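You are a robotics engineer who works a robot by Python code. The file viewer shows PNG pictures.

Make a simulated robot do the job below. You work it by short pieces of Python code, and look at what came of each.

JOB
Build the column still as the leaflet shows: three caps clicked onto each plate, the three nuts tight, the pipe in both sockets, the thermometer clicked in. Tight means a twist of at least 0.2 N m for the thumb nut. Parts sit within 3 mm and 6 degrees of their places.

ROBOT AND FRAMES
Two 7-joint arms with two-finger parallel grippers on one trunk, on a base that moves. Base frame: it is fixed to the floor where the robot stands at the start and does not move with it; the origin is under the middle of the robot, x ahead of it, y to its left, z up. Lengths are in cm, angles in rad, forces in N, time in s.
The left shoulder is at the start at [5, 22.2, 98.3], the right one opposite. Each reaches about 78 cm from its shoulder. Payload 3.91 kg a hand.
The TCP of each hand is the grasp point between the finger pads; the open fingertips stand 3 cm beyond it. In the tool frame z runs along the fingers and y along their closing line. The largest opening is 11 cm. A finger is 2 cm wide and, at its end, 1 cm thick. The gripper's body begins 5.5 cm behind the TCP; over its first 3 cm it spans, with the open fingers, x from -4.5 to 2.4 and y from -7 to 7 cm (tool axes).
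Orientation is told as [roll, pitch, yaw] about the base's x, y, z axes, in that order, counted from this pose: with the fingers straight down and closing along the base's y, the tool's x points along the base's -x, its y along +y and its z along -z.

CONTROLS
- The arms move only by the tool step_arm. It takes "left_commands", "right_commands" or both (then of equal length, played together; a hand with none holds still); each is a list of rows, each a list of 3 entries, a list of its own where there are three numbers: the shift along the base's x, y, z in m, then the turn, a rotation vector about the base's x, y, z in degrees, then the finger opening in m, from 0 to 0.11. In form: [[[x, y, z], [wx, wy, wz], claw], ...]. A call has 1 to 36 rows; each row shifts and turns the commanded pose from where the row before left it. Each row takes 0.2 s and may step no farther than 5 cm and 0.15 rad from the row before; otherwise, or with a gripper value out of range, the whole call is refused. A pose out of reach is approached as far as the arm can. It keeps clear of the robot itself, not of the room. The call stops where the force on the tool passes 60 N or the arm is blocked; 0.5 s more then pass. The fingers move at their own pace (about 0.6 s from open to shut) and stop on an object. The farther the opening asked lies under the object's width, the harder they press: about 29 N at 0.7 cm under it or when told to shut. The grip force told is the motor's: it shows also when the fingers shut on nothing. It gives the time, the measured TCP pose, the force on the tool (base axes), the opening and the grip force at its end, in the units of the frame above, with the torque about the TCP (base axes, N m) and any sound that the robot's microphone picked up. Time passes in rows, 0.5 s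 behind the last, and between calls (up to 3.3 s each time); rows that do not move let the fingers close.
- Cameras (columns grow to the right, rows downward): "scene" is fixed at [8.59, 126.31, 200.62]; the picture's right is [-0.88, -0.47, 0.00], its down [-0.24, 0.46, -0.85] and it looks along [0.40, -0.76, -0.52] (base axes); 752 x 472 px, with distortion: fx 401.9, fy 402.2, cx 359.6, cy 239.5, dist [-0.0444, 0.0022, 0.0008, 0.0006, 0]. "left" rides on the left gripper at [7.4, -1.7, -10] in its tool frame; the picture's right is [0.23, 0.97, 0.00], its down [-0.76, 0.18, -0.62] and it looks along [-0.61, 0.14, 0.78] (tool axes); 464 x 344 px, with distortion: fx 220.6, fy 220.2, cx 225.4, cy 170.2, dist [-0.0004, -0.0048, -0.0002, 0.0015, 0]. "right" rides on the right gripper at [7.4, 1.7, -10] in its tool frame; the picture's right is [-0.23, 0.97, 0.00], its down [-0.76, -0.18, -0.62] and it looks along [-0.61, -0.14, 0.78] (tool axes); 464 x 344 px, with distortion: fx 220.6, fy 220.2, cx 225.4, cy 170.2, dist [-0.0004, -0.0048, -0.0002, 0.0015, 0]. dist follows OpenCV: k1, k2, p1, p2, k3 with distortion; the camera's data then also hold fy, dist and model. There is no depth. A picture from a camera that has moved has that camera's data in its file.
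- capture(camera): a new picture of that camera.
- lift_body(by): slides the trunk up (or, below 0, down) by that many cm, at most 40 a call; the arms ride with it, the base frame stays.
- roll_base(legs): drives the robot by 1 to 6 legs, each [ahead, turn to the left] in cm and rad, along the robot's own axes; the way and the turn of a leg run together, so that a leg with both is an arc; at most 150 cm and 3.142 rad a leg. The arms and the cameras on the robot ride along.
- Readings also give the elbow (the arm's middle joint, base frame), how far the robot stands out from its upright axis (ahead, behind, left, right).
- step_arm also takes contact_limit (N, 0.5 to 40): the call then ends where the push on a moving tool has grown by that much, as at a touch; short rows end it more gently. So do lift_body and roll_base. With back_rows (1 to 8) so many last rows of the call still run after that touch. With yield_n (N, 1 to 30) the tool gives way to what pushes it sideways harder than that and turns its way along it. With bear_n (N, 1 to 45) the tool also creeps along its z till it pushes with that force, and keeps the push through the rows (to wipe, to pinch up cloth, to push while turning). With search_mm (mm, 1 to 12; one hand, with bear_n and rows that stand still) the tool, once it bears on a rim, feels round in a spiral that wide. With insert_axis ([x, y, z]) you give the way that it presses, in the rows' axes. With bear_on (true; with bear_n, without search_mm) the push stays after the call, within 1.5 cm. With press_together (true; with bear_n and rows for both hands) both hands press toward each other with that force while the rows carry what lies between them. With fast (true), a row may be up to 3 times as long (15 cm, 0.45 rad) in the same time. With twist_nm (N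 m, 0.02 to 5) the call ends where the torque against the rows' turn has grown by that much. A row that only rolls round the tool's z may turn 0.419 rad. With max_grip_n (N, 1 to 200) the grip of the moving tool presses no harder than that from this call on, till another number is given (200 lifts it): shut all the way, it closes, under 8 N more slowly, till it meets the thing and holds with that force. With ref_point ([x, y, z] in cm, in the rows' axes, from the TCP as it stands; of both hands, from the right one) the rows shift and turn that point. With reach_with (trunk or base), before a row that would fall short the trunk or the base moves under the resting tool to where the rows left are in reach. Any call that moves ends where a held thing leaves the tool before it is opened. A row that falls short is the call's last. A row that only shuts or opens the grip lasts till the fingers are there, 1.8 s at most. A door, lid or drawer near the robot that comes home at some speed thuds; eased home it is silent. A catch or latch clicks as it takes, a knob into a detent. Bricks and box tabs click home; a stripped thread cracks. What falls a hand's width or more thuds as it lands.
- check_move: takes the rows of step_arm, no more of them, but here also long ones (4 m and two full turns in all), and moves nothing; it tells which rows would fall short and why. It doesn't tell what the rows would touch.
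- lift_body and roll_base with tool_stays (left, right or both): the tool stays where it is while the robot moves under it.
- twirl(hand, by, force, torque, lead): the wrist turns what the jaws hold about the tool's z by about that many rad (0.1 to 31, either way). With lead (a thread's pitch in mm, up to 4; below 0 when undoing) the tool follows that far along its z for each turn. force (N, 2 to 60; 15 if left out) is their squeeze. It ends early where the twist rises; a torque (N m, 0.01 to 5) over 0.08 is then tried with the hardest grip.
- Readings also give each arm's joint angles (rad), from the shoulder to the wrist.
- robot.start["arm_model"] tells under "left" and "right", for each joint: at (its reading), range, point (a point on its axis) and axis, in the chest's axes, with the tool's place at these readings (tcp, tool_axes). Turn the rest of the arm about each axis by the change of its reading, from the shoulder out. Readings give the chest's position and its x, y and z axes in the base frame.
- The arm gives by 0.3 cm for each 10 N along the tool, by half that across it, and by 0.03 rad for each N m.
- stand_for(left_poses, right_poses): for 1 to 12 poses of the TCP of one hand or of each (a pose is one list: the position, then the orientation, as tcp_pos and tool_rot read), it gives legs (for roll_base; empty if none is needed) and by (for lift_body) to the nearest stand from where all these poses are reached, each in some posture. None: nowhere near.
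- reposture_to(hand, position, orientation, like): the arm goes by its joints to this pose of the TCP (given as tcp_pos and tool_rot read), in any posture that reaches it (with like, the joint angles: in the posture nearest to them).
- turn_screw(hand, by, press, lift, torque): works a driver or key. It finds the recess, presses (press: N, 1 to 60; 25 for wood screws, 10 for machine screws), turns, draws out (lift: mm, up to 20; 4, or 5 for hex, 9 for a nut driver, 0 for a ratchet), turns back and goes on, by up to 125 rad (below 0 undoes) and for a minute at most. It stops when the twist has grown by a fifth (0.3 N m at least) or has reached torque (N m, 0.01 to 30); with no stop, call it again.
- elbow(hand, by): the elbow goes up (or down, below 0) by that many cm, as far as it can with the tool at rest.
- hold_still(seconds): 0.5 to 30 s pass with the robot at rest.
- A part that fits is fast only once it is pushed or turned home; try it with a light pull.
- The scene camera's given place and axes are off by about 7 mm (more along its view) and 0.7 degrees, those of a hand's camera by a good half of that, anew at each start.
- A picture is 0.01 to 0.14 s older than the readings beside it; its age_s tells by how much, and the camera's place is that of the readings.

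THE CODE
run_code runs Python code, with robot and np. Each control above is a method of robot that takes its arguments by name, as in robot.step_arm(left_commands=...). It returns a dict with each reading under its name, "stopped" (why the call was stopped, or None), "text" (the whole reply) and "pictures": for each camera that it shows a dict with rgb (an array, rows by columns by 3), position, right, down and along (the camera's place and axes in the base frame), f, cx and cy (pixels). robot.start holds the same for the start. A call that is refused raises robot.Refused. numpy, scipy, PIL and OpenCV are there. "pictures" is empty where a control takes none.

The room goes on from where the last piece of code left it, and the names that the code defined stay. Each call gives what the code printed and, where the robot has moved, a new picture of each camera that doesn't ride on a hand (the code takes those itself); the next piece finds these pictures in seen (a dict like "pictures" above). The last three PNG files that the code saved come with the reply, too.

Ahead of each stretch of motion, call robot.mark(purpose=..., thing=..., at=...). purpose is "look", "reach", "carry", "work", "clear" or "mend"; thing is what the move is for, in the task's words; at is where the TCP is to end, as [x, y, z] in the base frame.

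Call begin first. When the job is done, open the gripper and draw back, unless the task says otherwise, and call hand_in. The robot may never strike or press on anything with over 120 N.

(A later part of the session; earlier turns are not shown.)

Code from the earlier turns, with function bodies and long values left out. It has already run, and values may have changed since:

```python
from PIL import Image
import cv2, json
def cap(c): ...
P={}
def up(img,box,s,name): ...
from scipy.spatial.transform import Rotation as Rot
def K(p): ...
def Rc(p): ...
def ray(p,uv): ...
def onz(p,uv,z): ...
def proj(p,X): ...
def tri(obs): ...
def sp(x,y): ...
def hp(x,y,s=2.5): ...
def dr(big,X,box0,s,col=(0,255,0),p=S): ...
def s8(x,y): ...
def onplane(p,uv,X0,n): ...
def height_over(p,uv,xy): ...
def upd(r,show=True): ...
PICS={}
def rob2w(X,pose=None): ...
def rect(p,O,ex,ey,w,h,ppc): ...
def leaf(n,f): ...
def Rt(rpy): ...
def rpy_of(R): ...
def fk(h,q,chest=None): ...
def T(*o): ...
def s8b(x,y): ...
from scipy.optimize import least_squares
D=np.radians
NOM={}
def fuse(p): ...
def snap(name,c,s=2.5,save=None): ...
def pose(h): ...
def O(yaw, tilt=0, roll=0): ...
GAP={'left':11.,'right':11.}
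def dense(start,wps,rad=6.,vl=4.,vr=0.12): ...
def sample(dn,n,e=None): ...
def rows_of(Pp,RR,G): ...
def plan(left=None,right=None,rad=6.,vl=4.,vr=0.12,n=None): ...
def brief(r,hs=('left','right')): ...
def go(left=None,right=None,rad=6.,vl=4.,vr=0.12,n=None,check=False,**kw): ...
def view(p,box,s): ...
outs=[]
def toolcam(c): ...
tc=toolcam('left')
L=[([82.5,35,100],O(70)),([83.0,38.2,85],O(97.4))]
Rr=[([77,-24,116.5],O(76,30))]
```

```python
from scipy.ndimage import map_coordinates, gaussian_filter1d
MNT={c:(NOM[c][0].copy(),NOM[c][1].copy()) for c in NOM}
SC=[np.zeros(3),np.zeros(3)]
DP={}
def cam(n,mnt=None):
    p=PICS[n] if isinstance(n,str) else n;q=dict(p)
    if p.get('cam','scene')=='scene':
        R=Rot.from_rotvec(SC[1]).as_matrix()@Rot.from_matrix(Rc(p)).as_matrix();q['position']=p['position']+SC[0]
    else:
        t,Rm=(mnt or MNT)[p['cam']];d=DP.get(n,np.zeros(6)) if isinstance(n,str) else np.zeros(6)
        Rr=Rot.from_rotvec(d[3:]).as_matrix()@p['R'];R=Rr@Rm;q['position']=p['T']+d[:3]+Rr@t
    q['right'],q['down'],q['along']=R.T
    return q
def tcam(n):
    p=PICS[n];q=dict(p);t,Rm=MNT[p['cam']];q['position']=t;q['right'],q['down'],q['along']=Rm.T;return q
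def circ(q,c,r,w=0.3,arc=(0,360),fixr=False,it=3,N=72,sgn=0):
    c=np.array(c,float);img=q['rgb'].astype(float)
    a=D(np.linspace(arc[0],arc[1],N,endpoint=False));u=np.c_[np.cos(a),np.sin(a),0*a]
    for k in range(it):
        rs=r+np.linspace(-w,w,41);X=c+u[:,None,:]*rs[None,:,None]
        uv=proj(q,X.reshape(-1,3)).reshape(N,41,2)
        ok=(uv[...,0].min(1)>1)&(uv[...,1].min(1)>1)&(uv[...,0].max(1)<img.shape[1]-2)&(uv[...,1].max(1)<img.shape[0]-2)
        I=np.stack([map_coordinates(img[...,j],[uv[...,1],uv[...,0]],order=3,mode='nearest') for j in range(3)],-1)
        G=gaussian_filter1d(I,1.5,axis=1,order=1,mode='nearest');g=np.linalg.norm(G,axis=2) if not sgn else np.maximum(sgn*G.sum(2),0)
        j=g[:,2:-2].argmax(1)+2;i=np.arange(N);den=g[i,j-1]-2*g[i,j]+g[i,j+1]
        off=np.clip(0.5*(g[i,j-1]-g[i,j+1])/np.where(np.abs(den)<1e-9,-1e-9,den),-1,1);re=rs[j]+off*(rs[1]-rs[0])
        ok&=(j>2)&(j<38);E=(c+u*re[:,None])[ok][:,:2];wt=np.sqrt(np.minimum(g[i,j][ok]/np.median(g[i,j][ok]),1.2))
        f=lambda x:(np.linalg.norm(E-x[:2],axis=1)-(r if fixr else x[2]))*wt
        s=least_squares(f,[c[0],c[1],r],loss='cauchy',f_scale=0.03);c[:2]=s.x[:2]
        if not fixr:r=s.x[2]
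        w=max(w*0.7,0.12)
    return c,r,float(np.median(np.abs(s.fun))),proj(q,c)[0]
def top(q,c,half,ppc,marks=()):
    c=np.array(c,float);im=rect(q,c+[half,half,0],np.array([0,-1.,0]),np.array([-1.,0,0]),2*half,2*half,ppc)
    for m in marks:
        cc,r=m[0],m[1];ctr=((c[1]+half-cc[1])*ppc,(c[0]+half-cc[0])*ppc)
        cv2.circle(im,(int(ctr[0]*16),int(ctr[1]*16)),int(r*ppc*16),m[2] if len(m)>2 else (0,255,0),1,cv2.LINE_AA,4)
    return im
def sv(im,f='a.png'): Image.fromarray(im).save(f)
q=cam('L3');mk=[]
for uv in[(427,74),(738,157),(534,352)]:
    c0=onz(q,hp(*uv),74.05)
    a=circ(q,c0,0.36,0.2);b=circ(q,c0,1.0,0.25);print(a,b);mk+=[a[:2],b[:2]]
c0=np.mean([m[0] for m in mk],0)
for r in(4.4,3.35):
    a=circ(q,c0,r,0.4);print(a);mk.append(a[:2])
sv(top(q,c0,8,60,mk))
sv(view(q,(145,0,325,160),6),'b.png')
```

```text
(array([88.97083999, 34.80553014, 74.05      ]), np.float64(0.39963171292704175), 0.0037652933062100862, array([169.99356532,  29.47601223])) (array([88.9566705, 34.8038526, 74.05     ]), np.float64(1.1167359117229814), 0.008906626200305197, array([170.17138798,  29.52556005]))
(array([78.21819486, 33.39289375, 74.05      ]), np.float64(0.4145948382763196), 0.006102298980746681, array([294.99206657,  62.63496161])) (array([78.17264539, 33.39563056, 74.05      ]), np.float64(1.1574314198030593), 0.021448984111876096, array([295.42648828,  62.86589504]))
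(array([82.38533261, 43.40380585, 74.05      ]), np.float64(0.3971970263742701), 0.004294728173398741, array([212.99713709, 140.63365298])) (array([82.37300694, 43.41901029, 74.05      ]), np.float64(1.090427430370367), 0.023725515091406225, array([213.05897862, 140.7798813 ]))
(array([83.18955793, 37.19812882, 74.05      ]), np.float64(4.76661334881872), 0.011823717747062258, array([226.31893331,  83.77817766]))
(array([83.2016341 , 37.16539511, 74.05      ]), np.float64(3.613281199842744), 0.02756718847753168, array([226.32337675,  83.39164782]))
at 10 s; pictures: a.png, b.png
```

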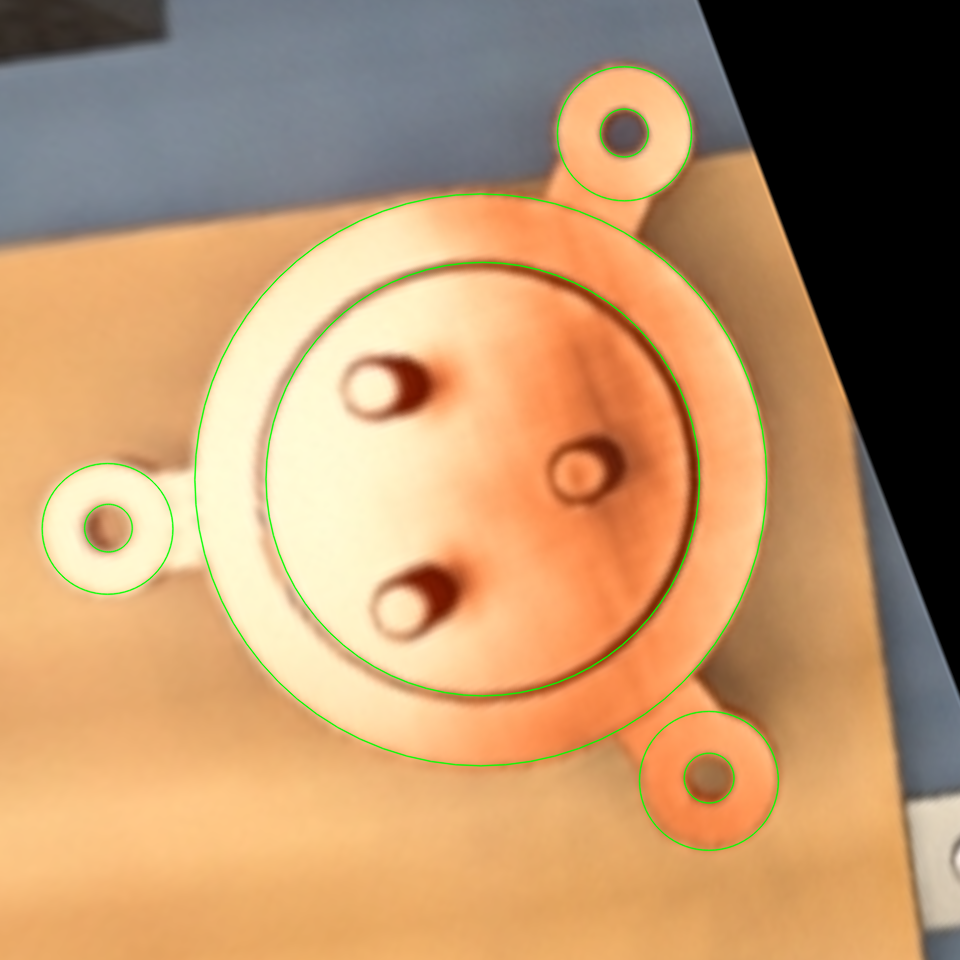

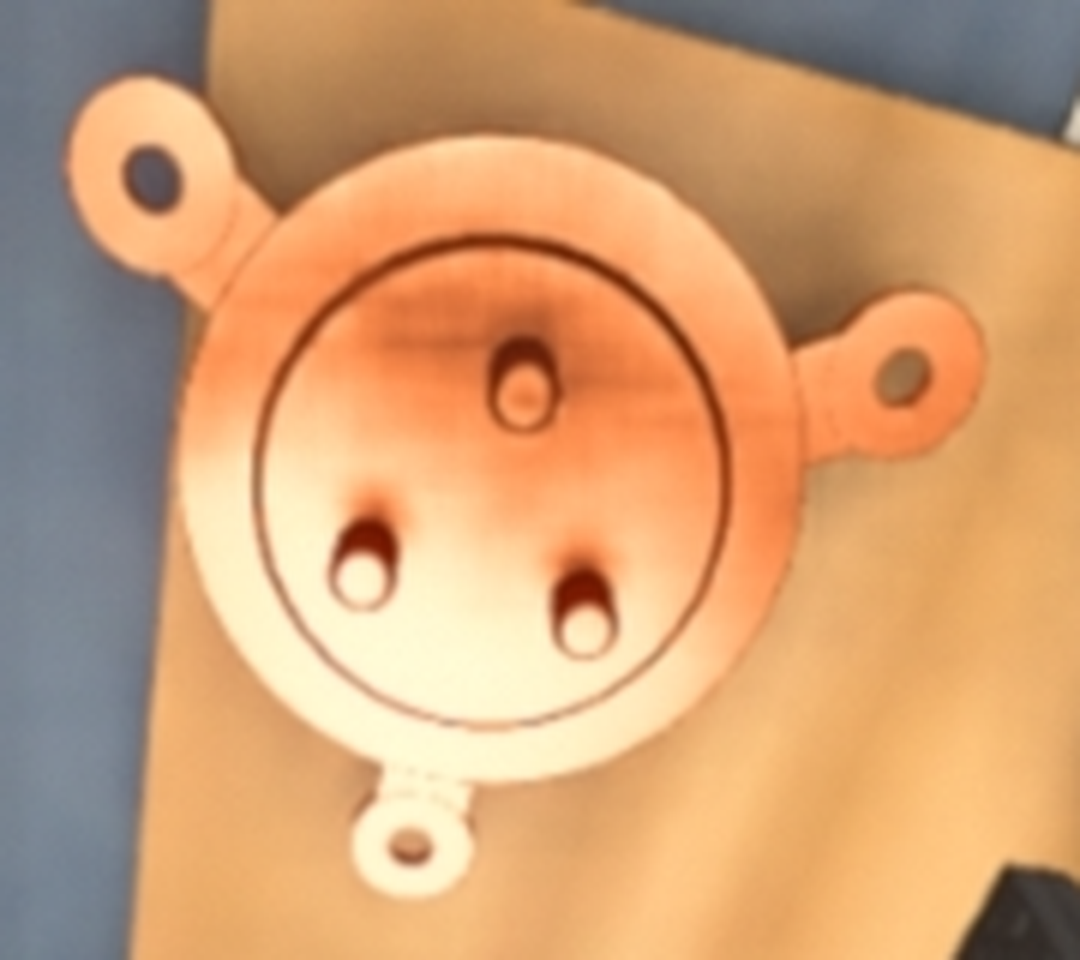

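```python
OBS=[]  # (point, picture, uv, sigma)
X0={}
def ob(pt,n,x,y,sig=0.7,raw=False): OBS.append((pt,n,np.array((x,y) if raw else hp(x,y)),sig))
def obc(pt,n,x,y,z,r,w=0.35,sig=0.25):
    q=cam(n);c,rr,e,uv=circ(q,onz(q,hp(x,y),z),r,w)
    d=np.linalg.norm(uv-hp(x,y))
    if d>1.5: print('skip',pt,n,d,rr,e);ob(pt,n,x,y);return
    OBS.append((pt,n,uv,sig))
def obh(pt,n,x,y,z=74.05):
    if n in('L3',): obc(pt,n,x,y,z,0.4,0.2,0.2)
    else: obc(pt,n,x,y,z,0.42,0.25,0.35)
for pt,l in {'A0':[('L1',932,222),('L2',819,84),('L3',890,197)],'A1':[('L1',1063,138),('L2',965,36),('L3',875,418)],'A2':[('L1',962,92),('L0',667,476),('L3',1135,263)],
 'C2':[('L1',920,283),('L2',786,160),('L3',738,157)],'C1':[('L1',1008,313),('L2',851,243),('L3',534,352)],'C0':[('L1',902,370),('L2',734,275),('L3',427,74)],
 'B0':[('L1',1152,183),('L2',1022,141),('L3',697,529)],'D2':[('L1',1130,246),('L2',977,211),('L3',597,516)],'D0':[('L1',1086,343),('L2',906,315),('L3',399,483)]}.items():
    for n,x,y in l: obh(pt,n,x,y)
for pt,l in {'A0':(622,316),'A1':(643,486),'A2':(816,374),'C2':(524,290),'C1':(346,394),'C0':(343,232),'B0':(458,602),'D2':(354,570),'Dtop':(194,449)}.items(): ob(pt,'S0',*s8b(*l),raw=True)
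ob('Dtop','L2',1030,318)
for pt,l in {'nut1':[('L1',686,172),('R1',1094,7),('L0',445,463),('R3',745,104)],'nut2':[('L1',282,239),('R1',685,254),('L0',33,416),('R0',549,476)],'nut3':[('L1',681,362),('L2',507,162),('R1',1101,207),('R2',898,86)],
 'tabFR':[('L1',55,227),('R1',497,324),('R0',357,486)],'board':[('L0',631,460),('R0',1113,313),('L1',907,100),('L3',1153,164),('R3',797,195)],
 'base1':[('L1',617,221),('R1',1021,90),('R3',695,72),('L0',384,479)],'base3':[('L1',645,396),('L2',453,189),('R2',845,140)],
 'rb217':[('L1',484,352),('R1',954,265),('R3',604,74)],'rb97':[('L1',600,386),('R1',1081,250),('L2',374,61),('R2',860,32),('R3',601,188)],'rb337':[('L1',516,444),('R1',980,347),('L2',231,121),('R2',728,146),('R3',490,152)],
 'rt217':[('L1',454,487),('R1',1092,361),('R3',642,253)],'rt97':[('L2',255,104),('R2',1012,52),('L1',611,522)],'rt337':[('L2',48,191),('R2',801,214),('R1',1110,459)],
 'leafBR':[('L1',692,427),('L2',499,267),('R2',887,193),('R3',510,227)],'thermo':[('L2',58,263),('R2',524,348)]}.items():
    for n,x,y in l: ob(pt,n,x,y,0.9)
ob('nut1','S0',*sp(790,526),raw=True);ob('nut2','S0',*sp(916,308),raw=True);ob('nut3','S0',*sp(612,466),raw=True);ob('tabFR','S0',*sp(1006,222),raw=True)
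obc('cond','R2',553,217,107,0.6,0.25);obc('cond','R3',441,304,107,0.6,0.25);ob('cond','S0',*s8(575,78),raw=True,sig=1)
q=cam('R2');sv(view(q,(195,60,245,110),16),'a.png');sv(view(cam('R3'),(150,10,270,140),8),'b.png')
def fproj(q,X):
    c=(X-q['position'])@np.c_[q['right'],q['down'],q['along']];x,y=c[...,0]/c[...,2],c[...,1]/c[...,2];r2=x*x+y*y;k1,k2,p1,p2,k3=q['dist']
    f=1+k1*r2+k2*r2*r2
    return np.stack([q['f']*(x*f+2*p1*x*y+p2*(r2+2*x*x))+q['cx'],q['fy']*(y*f+p1*(r2+2*y*y)+2*p2*x*y)+q['cy']],-1)
XP={};EXTRA=[]
def BA(show=True):
    global SC
    cnt={}
    for o in OBS: cnt.setdefault(o[0],[]).append(o)
    names=[k for k in cnt if len(cnt[k])>1];obs=[o for o in OBS if o[0] in names]
    pn=sorted({o[1] for o in obs if PICS[o[1]].get('cam','scene')!='scene'})
    for k in names:
        if k not in XP: XP[k]=tri([(cam(o[1]),o[2]) for o in cnt[k]])[0]
    x0=np.r_[np.concatenate([np.r_[MNT[c][0]-NOM[c][0],Rot.from_matrix(MNT[c][1]@NOM[c][1].T).as_rotvec()] for c in('left','right')]),SC[0],SC[1],np.concatenate([DP.get(n,np.zeros(6)) for n in pn]),np.concatenate([XP[k] for k in names])]
    byp={}
    for o in obs: byp.setdefault(o[1],[]).append(o)
    byp={n:([names.index(o[0]) for o in l],np.array([o[2] for o in l]),np.array([o[3] for o in l])[:,None],l) for n,l in byp.items()}
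    def setx(x):
        for i,c in enumerate(('left','right')): MNT[c]=(NOM[c][0]+x[6*i:6*i+3],Rot.from_rotvec(x[6*i+3:6*i+6]).as_matrix()@NOM[c][1])
        SC[0],SC[1]=x[12:15].copy(),x[15:18].copy()
        for i,n in enumerate(pn): DP[n]=x[18+6*i:24+6*i].copy()
        XX=x[18+6*len(pn):].reshape(-1,3)
        for k,v in zip(names,XX): XP[k]=v.copy()
        return XX
    def f(x):
        XX=setx(x);res=[]
        for n,(ii,uv,sg,_) in byp.items():
            e=(fproj(cam(n),XX[ii])-uv)/sg;m=np.linalg.norm(e,axis=1,keepdims=True)+1e-9
            res.append((e*np.sqrt(2*2.25*(np.sqrt(1+m*m/2.25)-1))/m).ravel())
        res.append(x[:18]/np.r_[[.3]*3,[.006]*3,[.3]*3,[.006]*3,[.8]*3,[.012]*3])
        res.append(x[18:18+6*len(pn)]/np.tile(np.r_[[.055]*3,[.0009]*3],len(pn)))
        for g in EXTRA: res.append(np.atleast_1d(g()))
        return np.concatenate(res)
    s=least_squares(f,x0,x_scale='jac');XX=setx(s.x);sd=np.sqrt(np.diag(np.linalg.inv(s.jac.T@s.jac)))
    print('left',s.x[:3].round(3),np.degrees(s.x[3:6]).round(2),'sd',sd[:3].round(3),np.degrees(sd[3:6]).round(2))
    print('right',s.x[6:9].round(3),np.degrees(s.x[9:12]).round(2),'sd',sd[6:9].round(3),np.degrees(sd[9:12]).round(2),'chi2',(2*s.cost).round(1),'dof',len(s.fun)-len(s.x))
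    for n,(ii,uv,sg,l) in byp.items():
        e=fproj(cam(n),XX[ii])-uv
        for o,ee in zip(l,e):
            if np.linalg.norm(ee)>2.8*o[3]: print('  big',o[0],n,ee.round(2))
    if show:
        for k,v,e in zip(names,XX,sd[18+6*len(pn):].reshape(-1,3)):
            if show is True or k.startswith(show): print(k,v.round(2),e.round(2))
BA()
```

```text
left [-0.014 -0.159  0.288] [ 0.07 -0.15  0.4 ] sd [0.1   0.109 0.206] [0.11 0.14 0.11]
right [-0.139 -0.114 -0.27 ] [-0.42 -0.11 -0.32] sd [0.111 0.16  0.207] [0.15 0.15 0.14] chi2 58.2 dof 120
  big A0 L1 [0.62 0.8 ]
A0 [72.97 32.76 74.39] [0.09 0.06 0.23]
A1 [66.74 41.08 74.46] [0.08 0.07 0.22]
A2 [62.75 31.44 74.67] [0.08 0.06 0.21]
C2 [78.66 33.46 74.52] [0.08 0.07 0.23]
C1 [82.74 43.07 74.55] [0.08 0.12 0.25]
C0 [89.06 34.79 74.29] [0.09 0.09 0.28]
B0 [70.81 50.75 74.57] [0.09 0.11 0.23]
D2 [76.4  51.49 74.63] [0.09 0.13 0.23]
D0 [86.76 52.61 74.72] [0.1  0.22 0.28]
Dtop [81.17 55.02 83.72] [0.14 0.23 0.31]
nut1 [67.54 10.8  73.14] [0.14 0.13 0.27]
nut2 [ 70.5  -26.55  72.95] [0.22 0.19 0.35]
nut3 [86.99 11.57 73.11] [0.15 0.14 0.31]
tabFR [ 68.09 -48.82  71.64] [0.28 0.4  0.53]
board [63.34 28.43 72.5 ] [0.12 0.08 0.23]
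base1 [71.29  5.04 73.03] [0.15 0.15 0.31]
base3 [90.79  7.64 73.54] [0.21 0.16 0.47]
rb217 [77.51 -7.22 84.4 ] [0.16 0.15 0.31]
rb97 [81.55  2.39 84.42] [0.11 0.11 0.25]
rb337 [87.87 -5.84 84.31] [0.13 0.11 0.25]
rt217 [ 77.48  -7.2  100.27] [0.14 0.12 0.22]
rt97 [ 81.44   2.3  100.36] [0.09 0.1  0.22]
rt337 [ 87.75  -5.92 100.36] [0.12 0.11 0.22]
leafBR [96.43 13.39 72.77] [0.23 0.2  0.43]
thermo [108.28 -24.63  76.2 ] [0.43 0.35 0.63]
cond [ 84.18 -18.43 107.97] [0.08 0.11 0.2 ]
at 10 s; pictures: a.png, b.png
```

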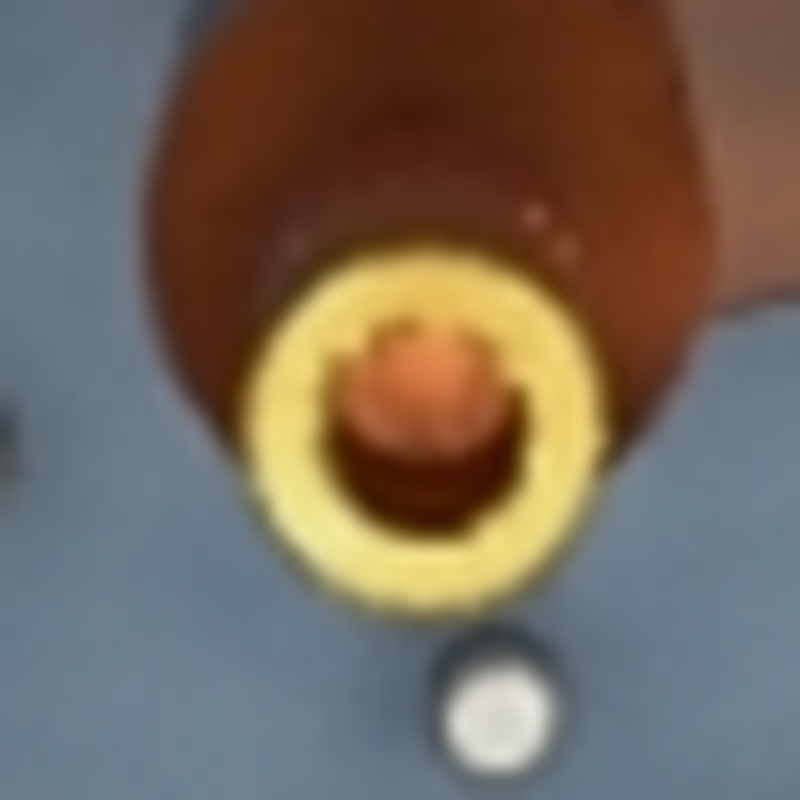

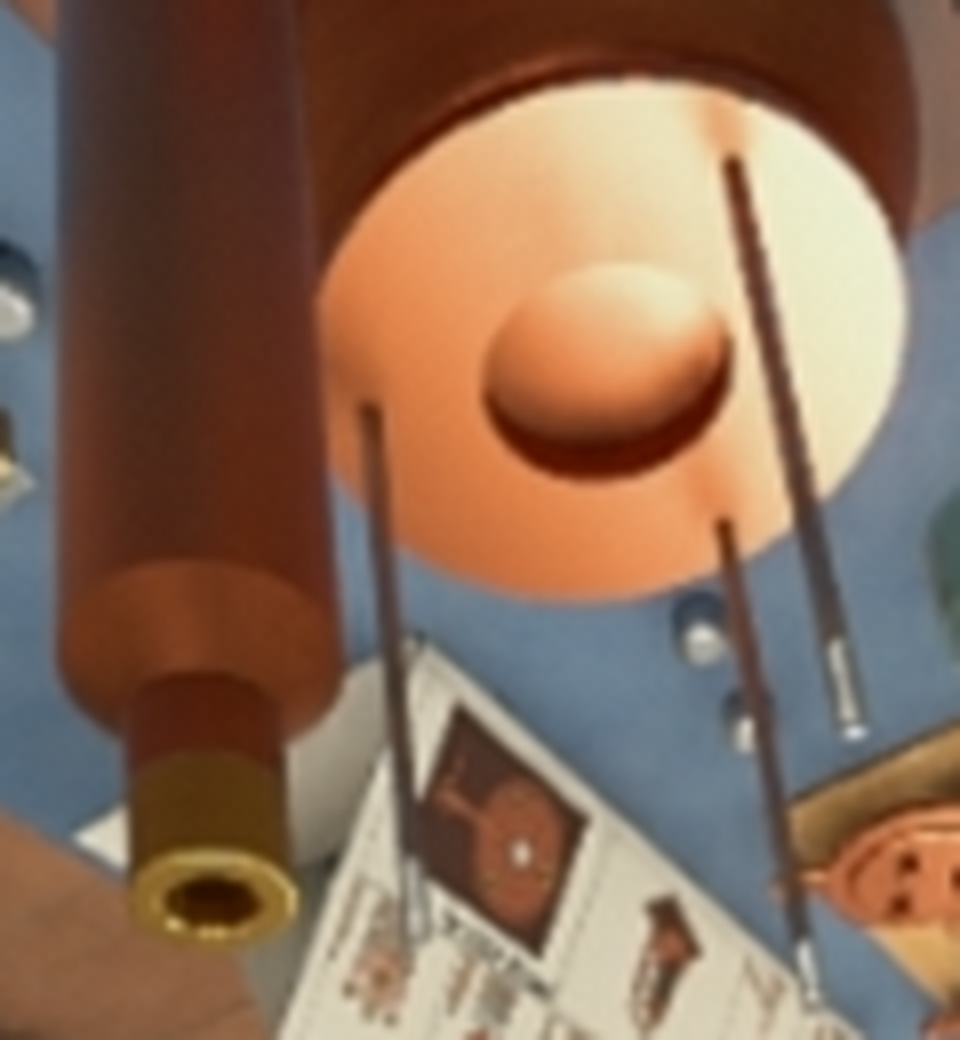

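```python
q=cam('L3')
box=(325,55,464,185);b=view(q,box,8);b=(255*(b/255.)**0.8).astype(np.uint8);sv(b,'a.png')
b=b.copy();cA=np.mean([XP['A0'],XP['A1'],XP['A2']],0)
def ring(c,r,a0=0,a1=360,n=90): a=D(np.linspace(a0,a1,n));return np.array(c)+np.c_[np.cos(a),np.sin(a),0*a]*r
f=circ(q,cA,4.6,0.2,arc=(130,200));print(cA,f)
for dz,col in((0,(0,255,0)),(-0.5,(0,255,255)),(-1.0,(255,255,0))): dr(b,ring(cA+[0,0,dz],4.6,0 if dz==0 else -100,360 if dz==0 else 80),box[:2],8,col,q)
sv(b,'b.png')
box=(140,170,340,240);b=view(q,box,6);sv(b,'c.png')
```

```text
[67.48763049 35.09450998 74.50625706] (array([67.32186196, 35.13118216, 74.50625706]), np.float64(4.605306694243778), 0.011628541348314106, array([385.01417545, 122.44003856]))
at 10 s; pictures: a.png, b.png, c.png
```

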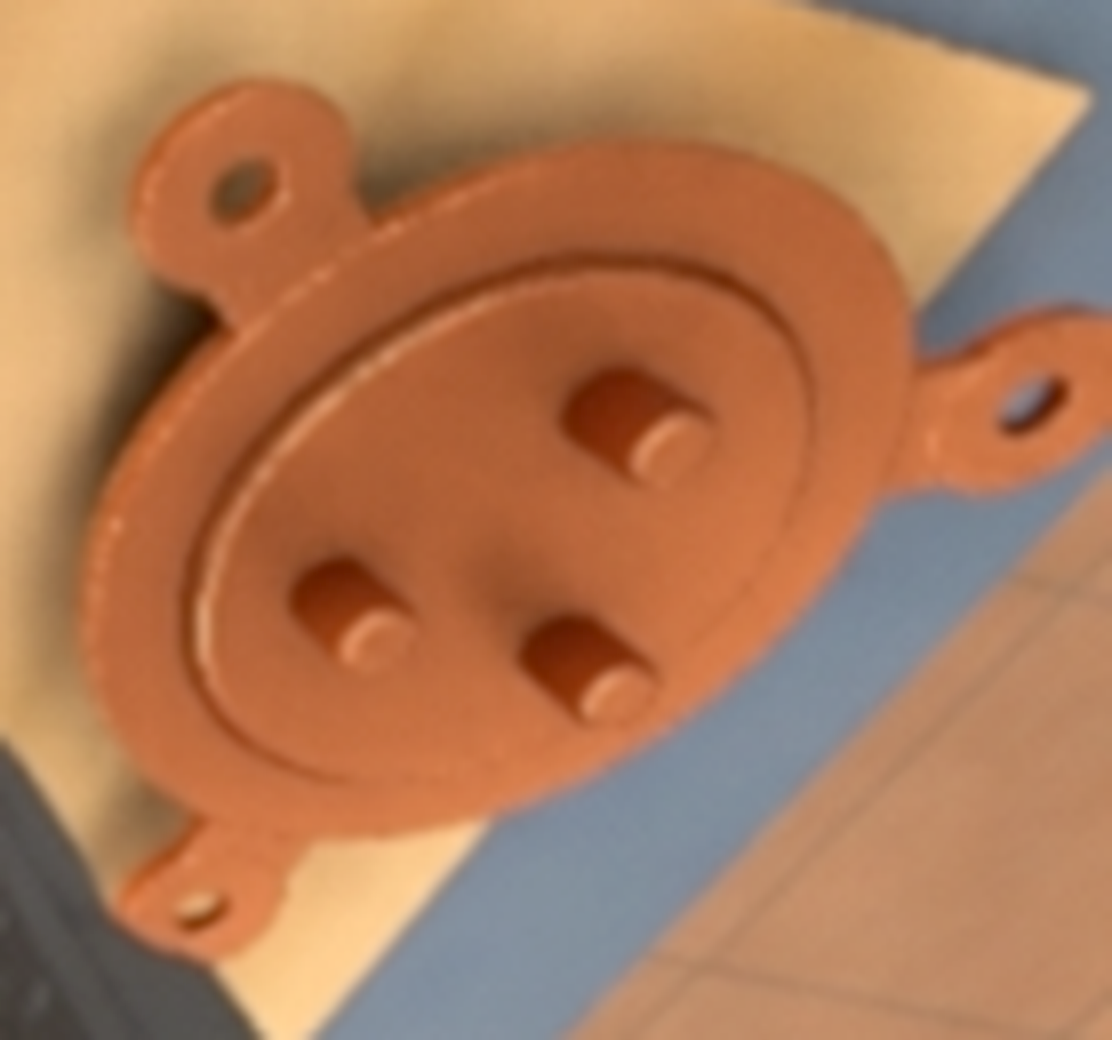

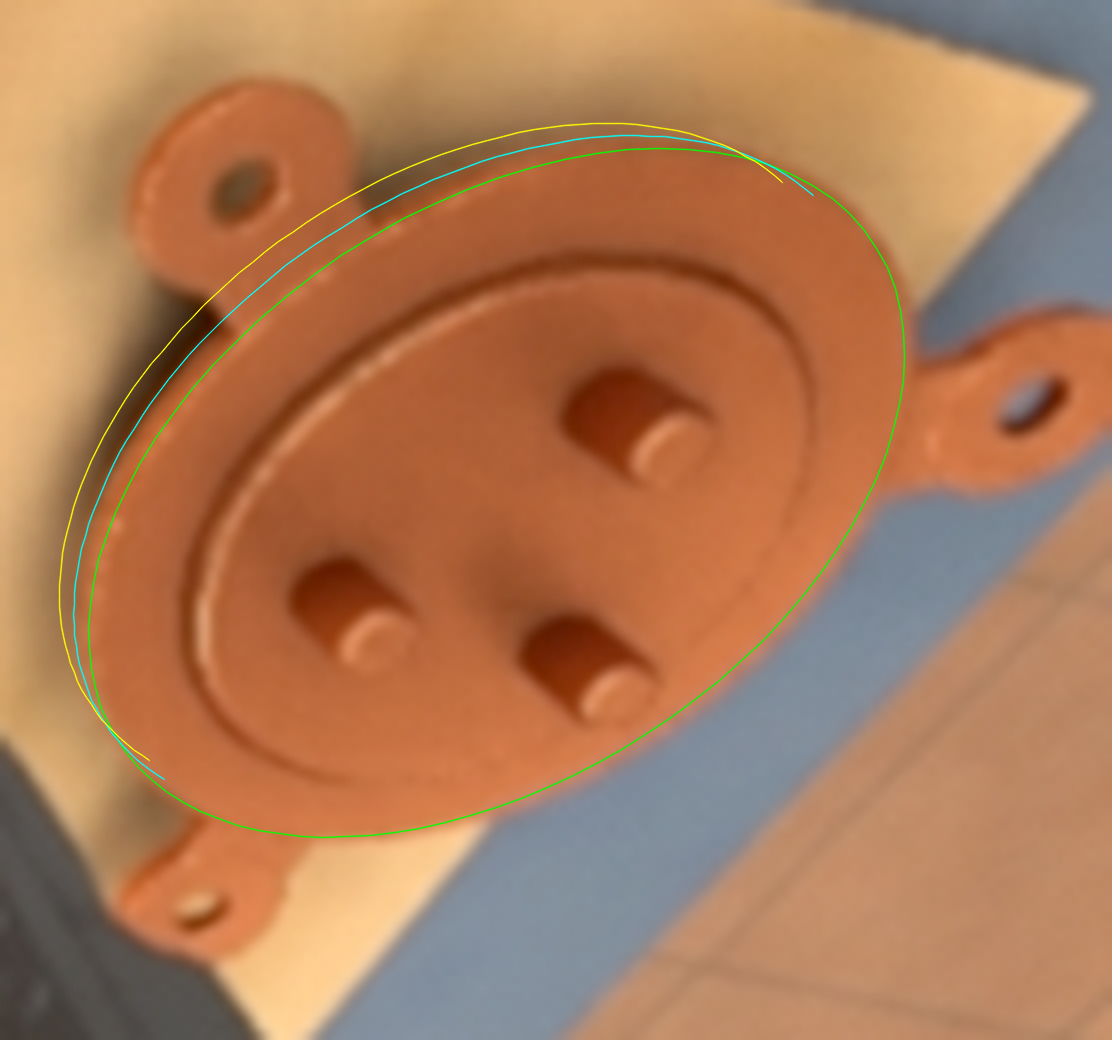

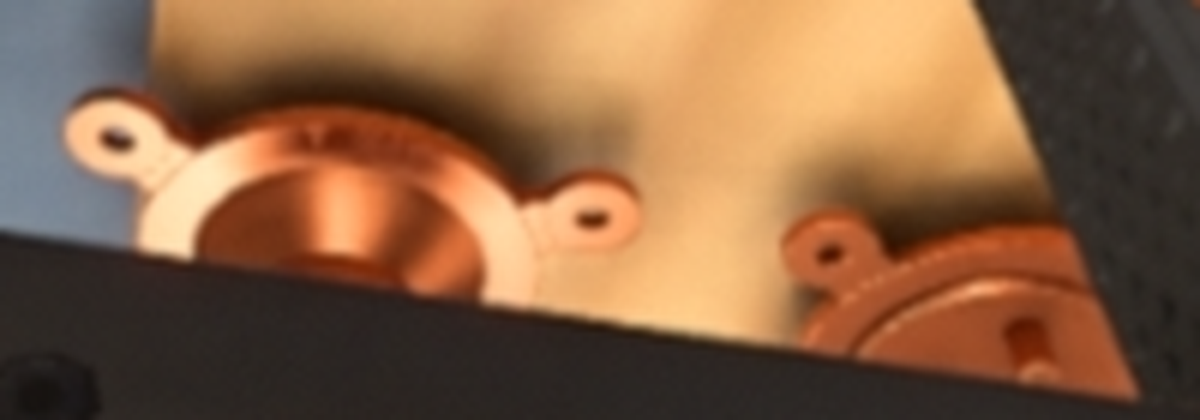

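```python
def U(a): return np.array([np.cos(D(a)),np.sin(D(a)),0])
cC=np.mean([XP['C0'],XP['C1'],XP['C2']],0)
tg=cC+0.45*U(97.3);tg[2]=76.95
robot.mark(purpose='reach',thing='first plate',at=tg.tolist())
go(left=[(tg+[0,0,4],O(97.3)),(tg,O(97.3))],vl=2,contact_limit=None) if False else go(left=[(tg+[0,0,4],O(97.3)),(tg,O(97.3))],vl=2)
snap('L4','left');print(pose('left')[0])
```

```text
t 11.9 stopped: None
  left [83.58, 37.51, 76.97] [ 0.   0.1 97.1] F [-0.9, -0.1, -0.4] M [0.0, 0.0, -0.01] gap 11.0 grip 0.1 elb [58.56, 45.25, 107.86] q [1.487, 1.162, -1.929, 1.646, -1.641, 1.141, -1.07]
  > left joints allow a turn about the tool's z of: [1.92, -4.014]
  chest [46.38, -5.36, 109.75]
[83.5949591  37.62801791 76.91713881]
at 12 s; pictures: scene, l.png
```

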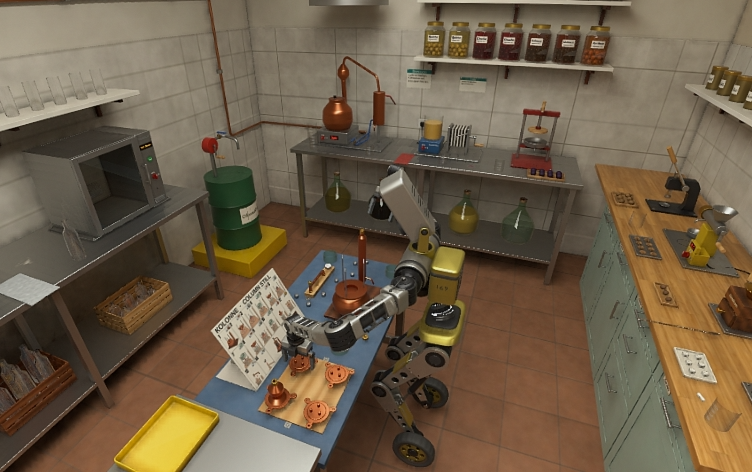

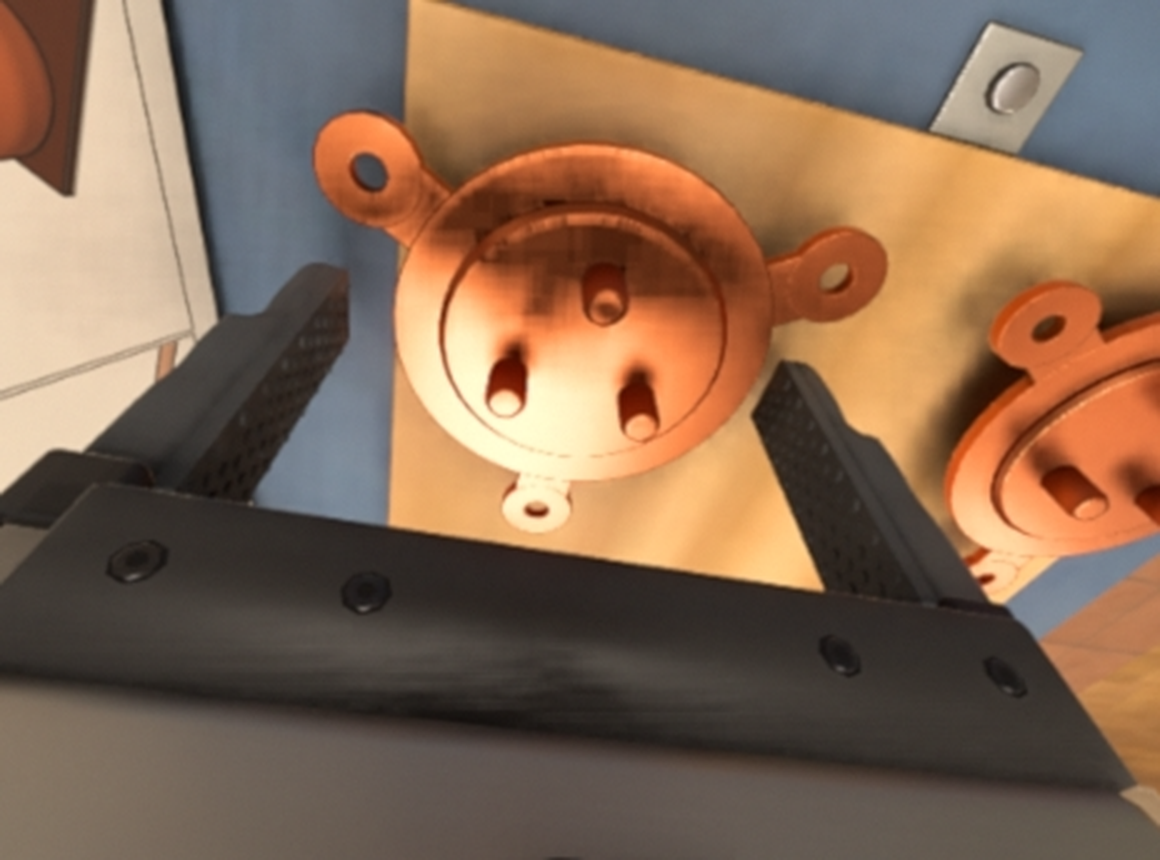

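```python
for pt,x,y in[('C0',369,172),('C2',835,274),('C1',537,508),('A0',1049,326)]: obc(pt,'L4',x,y,74.45,0.38,0.18,0.25)
ob('clipA','L3',807,59,0.5);ob('clipA','L4',930,130,0.5);ob('clipB','L3',868,76,0.5);ob('clipB','L4',1018,154,0.5)
BA(show=('C','A','clip'))
q=cam('L4')
g=lambda b:(255*(b/255.)**0.55).astype(np.uint8)
sv(np.hstack([g(view(q,(105,95,155,150),11)),g(view(q,(290,130,340,185),11))]),'a.png')
q=cam('R3');sv(np.hstack([g(view(q,(115,130,165,185),11)),g(view(q,(300,92,350,147),11))]),'b.png')
```

```text
left [-0.036 -0.108  0.308] [ 0.09 -0.14  0.44] sd [0.091 0.101 0.204] [0.1  0.13 0.11]
right [-0.142 -0.112 -0.271] [-0.43 -0.11 -0.32] sd [0.111 0.16  0.207] [0.15 0.15 0.14] chi2 74.7 dof 130
  big A0 L1 [0.9  1.51]
A0 [73.07 32.73 74.63] [0.08 0.06 0.22]
A1 [66.78 41.05 74.51] [0.08 0.07 0.22]
A2 [62.77 31.42 74.7 ] [0.08 0.05 0.21]
C2 [78.63 33.44 74.42] [0.08 0.07 0.22]
C1 [82.75 43.03 74.61] [0.08 0.1  0.22]
C0 [89.03 34.74 74.52] [0.09 0.09 0.25]
clipA [77.2  30.17 71.88] [0.15 0.06 0.32]
clipB [75.03 29.87 72.18] [0.16 0.06 0.3 ]
at 12 s; pictures: a.png, b.png
```

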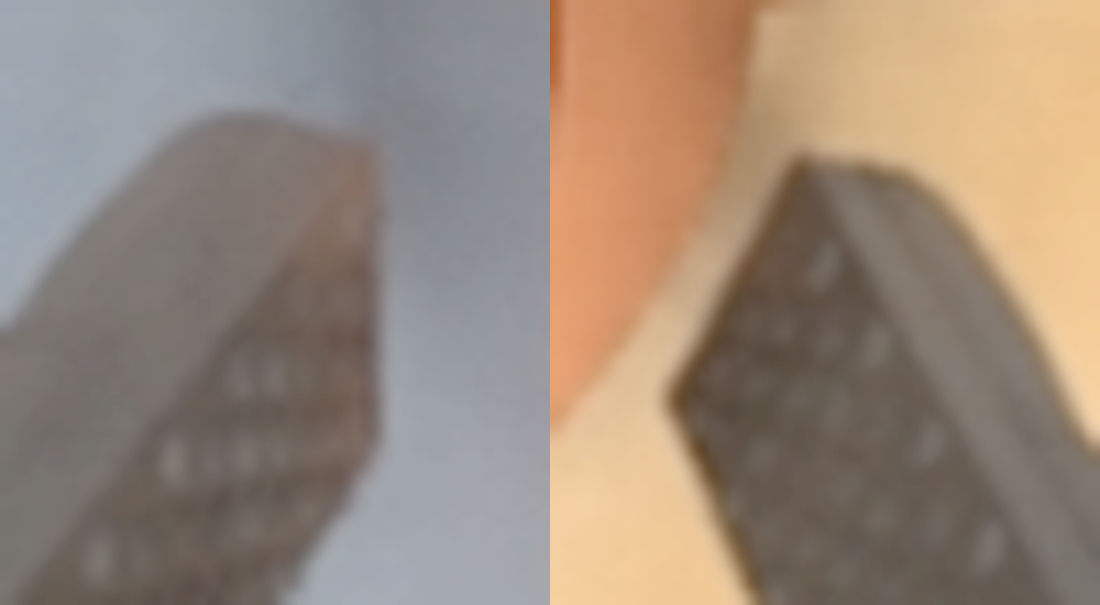

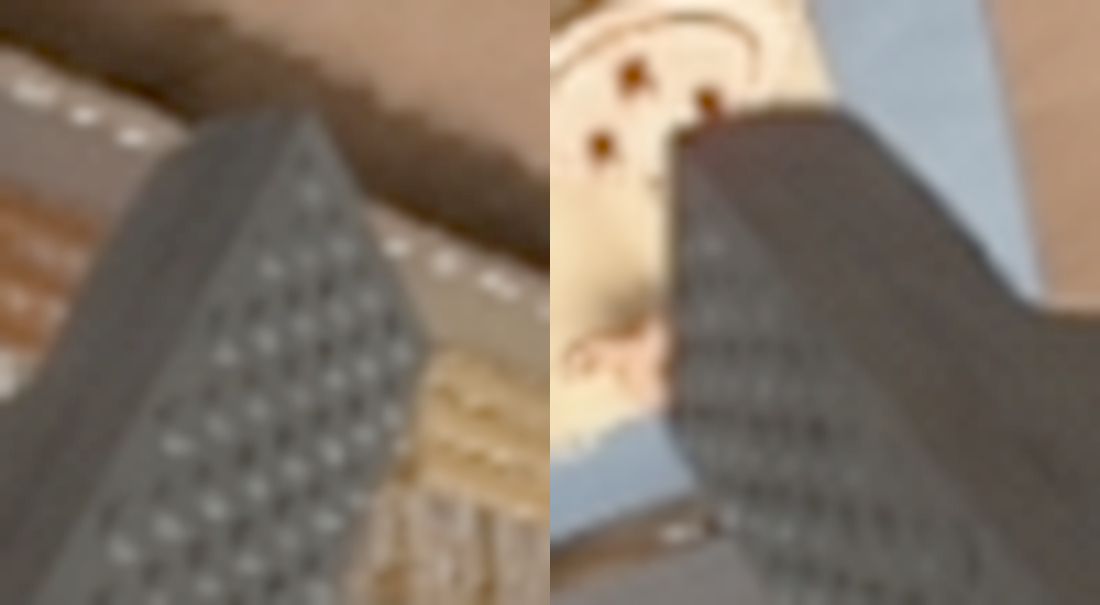

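```python
TIP={'left':[((138.9,107.5),1,-1),((138.9,135.2),-1,-1),((312.2,143.7),1,1),((300.4,165.9),-1,1)],
     'right':[((142.9,139.5),1,-1),((153.8,160.9),-1,-1),((310.8,103.6),1,1),((310.4,129.7),-1,1)]}
TN={c:[cv2.undistortPoints(np.array([[t[0]]],float),K(P[c]),np.array(P[c]['dist'],float))[0,0] for t in TIP[c]] for c in TIP}
def tips(c):
    t,Rm=MNT[c];out=[]
    for nn,(uv,sx,sy) in zip(TN[c],TIP[c]):
        d=Rm@np.r_[nn,1];out.append(t+d*(3-t[2])/d[2])
    return np.array(out)
for c in TIP: print(c,tips(c).round(2).tolist())
def tipres():
    a,b=tips('left'),tips('right');r=[]
    for t in(a,b): r+=[t[:,0].mean()/0.04,t[:,1].mean()/0.03,(t[2:,0].mean()-t[:2,0].mean())/0.04]
    wa=a[2:,1].mean()-a[:2,1].mean();wb=b[2:,1].mean()-b[:2,1].mean()
    return np.array(r+[(wa-wb)/0.05,((wa+wb)/2-11.0)/0.2])
EXTRA[:]=[tipres]
BA(show=('C','r','A'))
for c in TIP: print(c,tips(c).round(2).tolist())
def w2t(n,X):
    p=PICS[n];d=DP.get(n,np.zeros(6));Rr=Rot.from_rotvec(d[3:]).as_matrix()@p['R'];return (np.array(X)-p['T']-d[:3])@Rr
Ct=w2t('L4',[XP['C0'],XP['C1'],XP['C2']]);print(Ct.round(2),Ct.mean(0).round(2),np.linalg.norm(Ct-Ct.mean(0),axis=1))
```

```text
left [[1.01, -5.74, 3.0], [-0.94, -5.78, 3.0], [0.97, 5.57, 3.0], [-0.96, 5.6, 3.0]]
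right [[0.87, -5.61, 3.0], [-1.0, -5.64, 3.0], [0.88, 5.68, 3.0], [-0.98, 5.68, 3.0]]
left [-0.12  -0.009  0.379] [ 0.16 -0.03  0.39] sd [0.069 0.042 0.084] [0.08 0.11 0.09]
right [-0.125 -0.159 -0.217] [-0.48 -0.09 -0.33] sd [0.072 0.052 0.087] [0.1  0.13 0.11] chi2 79.1 dof 138
  big A0 L1 [0.92 1.5 ]
  big D0 L1 [1.02 0.18]
A0 [73.01 32.76 74.56] [0.07 0.05 0.12]
A1 [66.71 41.07 74.42] [0.07 0.06 0.12]
A2 [62.72 31.45 74.63] [0.07 0.05 0.1 ]
C2 [78.56 33.47 74.35] [0.06 0.06 0.13]
C1 [82.66 43.05 74.53] [0.05 0.09 0.14]
C0 [88.95 34.78 74.45] [0.05 0.08 0.18]
rb217 [77.54 -7.14 84.26] [0.15 0.14 0.27]
rb97 [81.55  2.46 84.3 ] [0.1 0.1 0.2]
rb337 [87.89 -5.77 84.17] [0.11 0.1  0.2 ]
rt217 [ 77.53  -7.12 100.14] [0.13 0.11 0.16]
rt97 [ 81.47   2.39 100.21] [0.08 0.07 0.15]
rt337 [ 87.82  -5.85 100.21] [0.1  0.08 0.16]
left [[0.99, -5.63, 3.0], [-0.95, -5.66, 3.0], [0.96, 5.61, 3.0], [-0.95, 5.64, 3.0]]
right [[0.92, -5.61, 3.0], [-0.94, -5.64, 3.0], [0.92, 5.63, 3.0], [-0.93, 5.63, 3.0]]
[[ 3.52 -4.99  2.41]
 [-5.47  0.23  2.34]
 [ 3.54  5.47  2.52]] [0.53 0.24 2.42] [6.02276396 5.9961393  6.03957766]
at 12 s; pictures: none, as the robot has not moved
```

```python
def step(h,rows,**kw):
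    # rows: (shift cm, rotvec deg, gap cm)
    r=upd(robot.step_arm(**{h+'_commands':[[(np.array(a,float)/100).tolist(),[float(v) for v in b],float(g)/100] for a,b,g in rows]},**kw),False)
    GAP[h]=rows[-1][2];brief(r,(h,));return r
Z3=[0,0,0]
T_,R_=pose('left')
d=R_@np.array([0.05,0.24,0.15])
robot.mark(purpose='reach',thing='first plate',at=(T_+d).tolist())
step('left',[(d,Z3,10.4),(Z3,Z3,8.3),(Z3,Z3,8.3)],max_grip_n=25)
snap('L5','left')
```

```text
t 13.1 stopped: None
  left [83.38, 37.43, 76.65] [-0.1  0.1 97.1] F [-0.8, -0.6, -0.4] M [0.04, 0.02, -0.01] gap 9.14 grip 23.2 elb [58.13, 45.51, 108.08] q [1.484, 1.168, -1.93, 1.658, -1.649, 1.136, -1.059]
  > left_mean force: [0.16, -0.25, -0.19]
  > right_mean force: [-0.06, -0.08, -0.05]
  > left joints allow a turn about the tool's z of: [1.92, -4.014]
  chest [46.37, -5.36, 109.75]
at 13 s; pictures: scene, l.png
```

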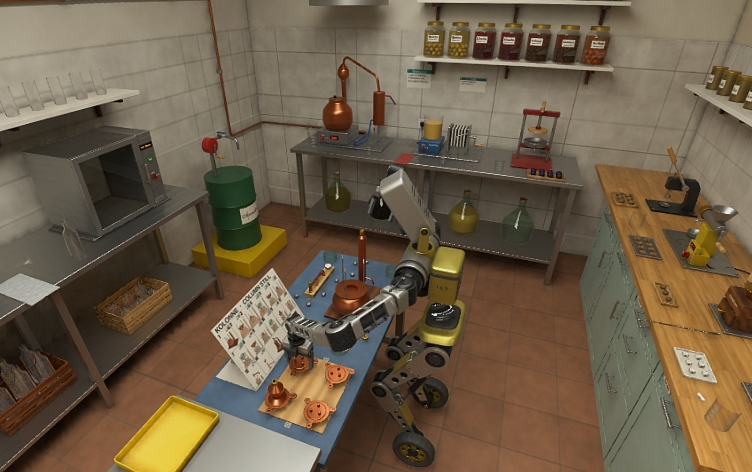

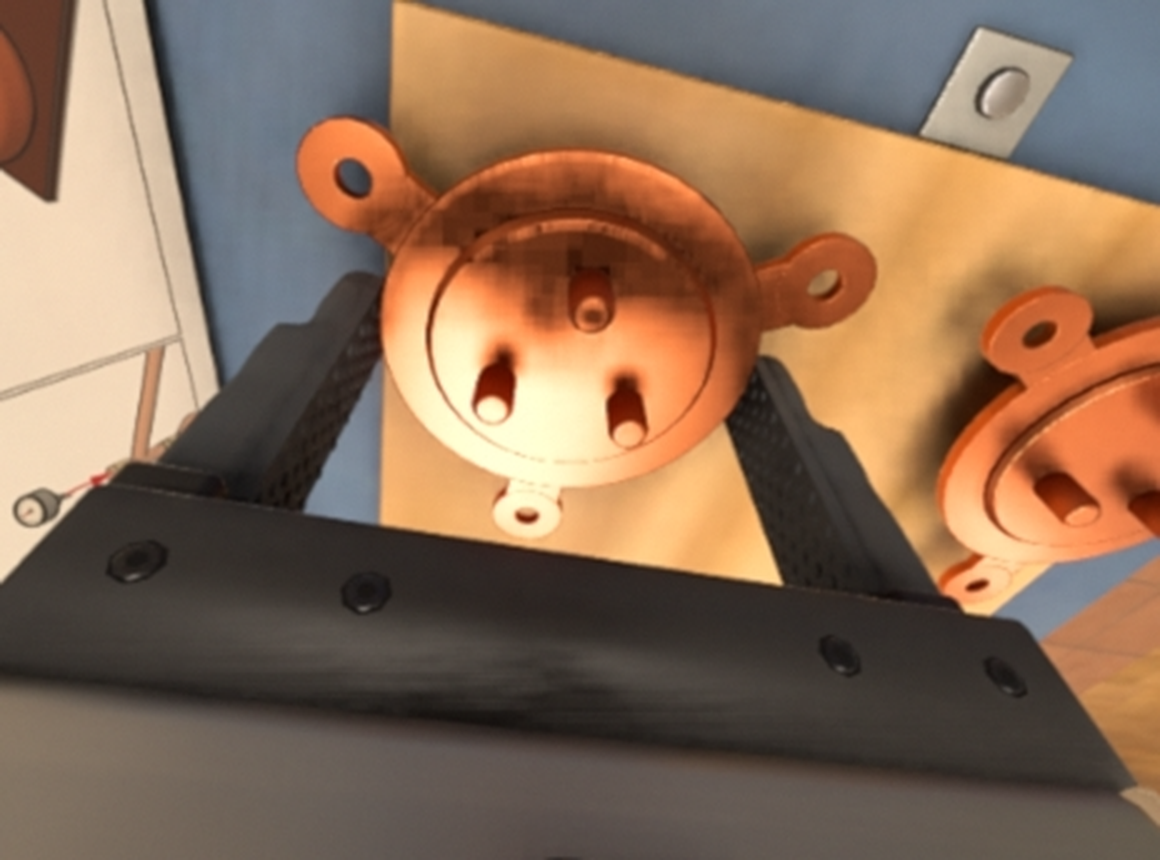

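```python
COL=np.mean([XP['rt217'],XP['rt97'],XP['rt337']],0);print(COL)
T_,R_=pose('left')
tg=COL+0.5*U(97.3);tg[2]=105.6
L=[(T_+[0,0,9],O(97.3)),([82.8,22,106.5],O(97.3)),(tg,O(97.3))]
tr=go(left=L,check=True,vl=3.5,rad=8)
print(tr['left'][0].round(1).tolist())
```

```text
[ 82.27144107  -3.52641148 100.18615561]
20 rows: every row is in reach
[[83.4, 37.5, 76.7], [83.4, 37.5, 77.6], [83.4, 37.5, 79.6], [83.3, 37.2, 82.4], [83.3, 36.3, 85.6], [83.3, 34.9, 88.7], [83.2, 33.1, 91.5], [83.1, 31.2, 94.2], [83.1, 29.2, 96.9], [83.0, 27.2, 99.6], [82.9, 25.0, 102.1], [82.8, 22.4, 104.2], [82.7, 19.3, 105.5], [82.7, 16.1, 106.2], [82.6, 12.7, 106.2], [82.5, 9.4, 106.0], [82.4, 6.0, 105.9], [82.3, 2.7, 105.8], [82.3, -0.2, 105.7], [82.2, -2.1, 105.6], [82.2, -3.0, 105.6]]
at 13 s; pictures: scene
```

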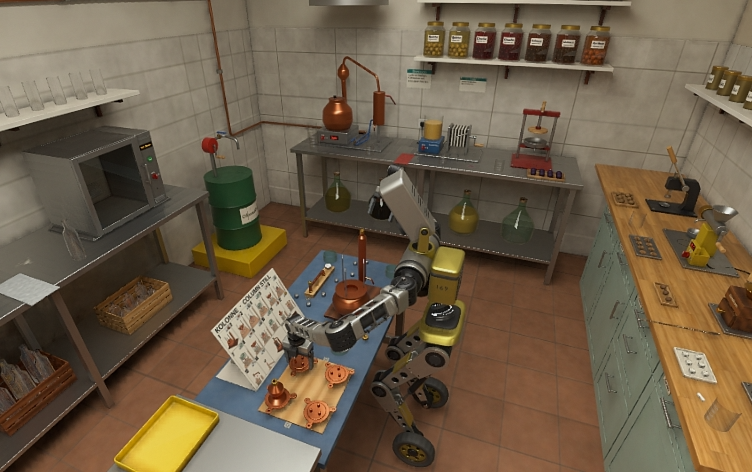

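```python
robot.mark(purpose='carry',thing='first plate',at=tg.tolist())
go(left=L,vl=3.5,rad=8)
snap('L6','left');snap('R6','right');print(pose('left')[0])
```

```text
t 17.5 stopped: None
  left [82.09, -3.31, 105.6] [-0.1 -0.1 97.1] F [0.4, 0.0, -3.7] M [0.01, 0.01, 0.02] gap 9.14 grip 22.9 elb [74.4, 24.43, 123.14] q [2.04, 0.201, -1.595, 1.684, -1.105, 1.59, -0.091]
  > left joints allow a turn about the tool's z of: [2.967, -3.665]
  chest [46.38, -5.37, 109.78]
[ 82.15236663  -3.17827538 105.59415877]
at 18 s; pictures: scene, l.png, r.png
```

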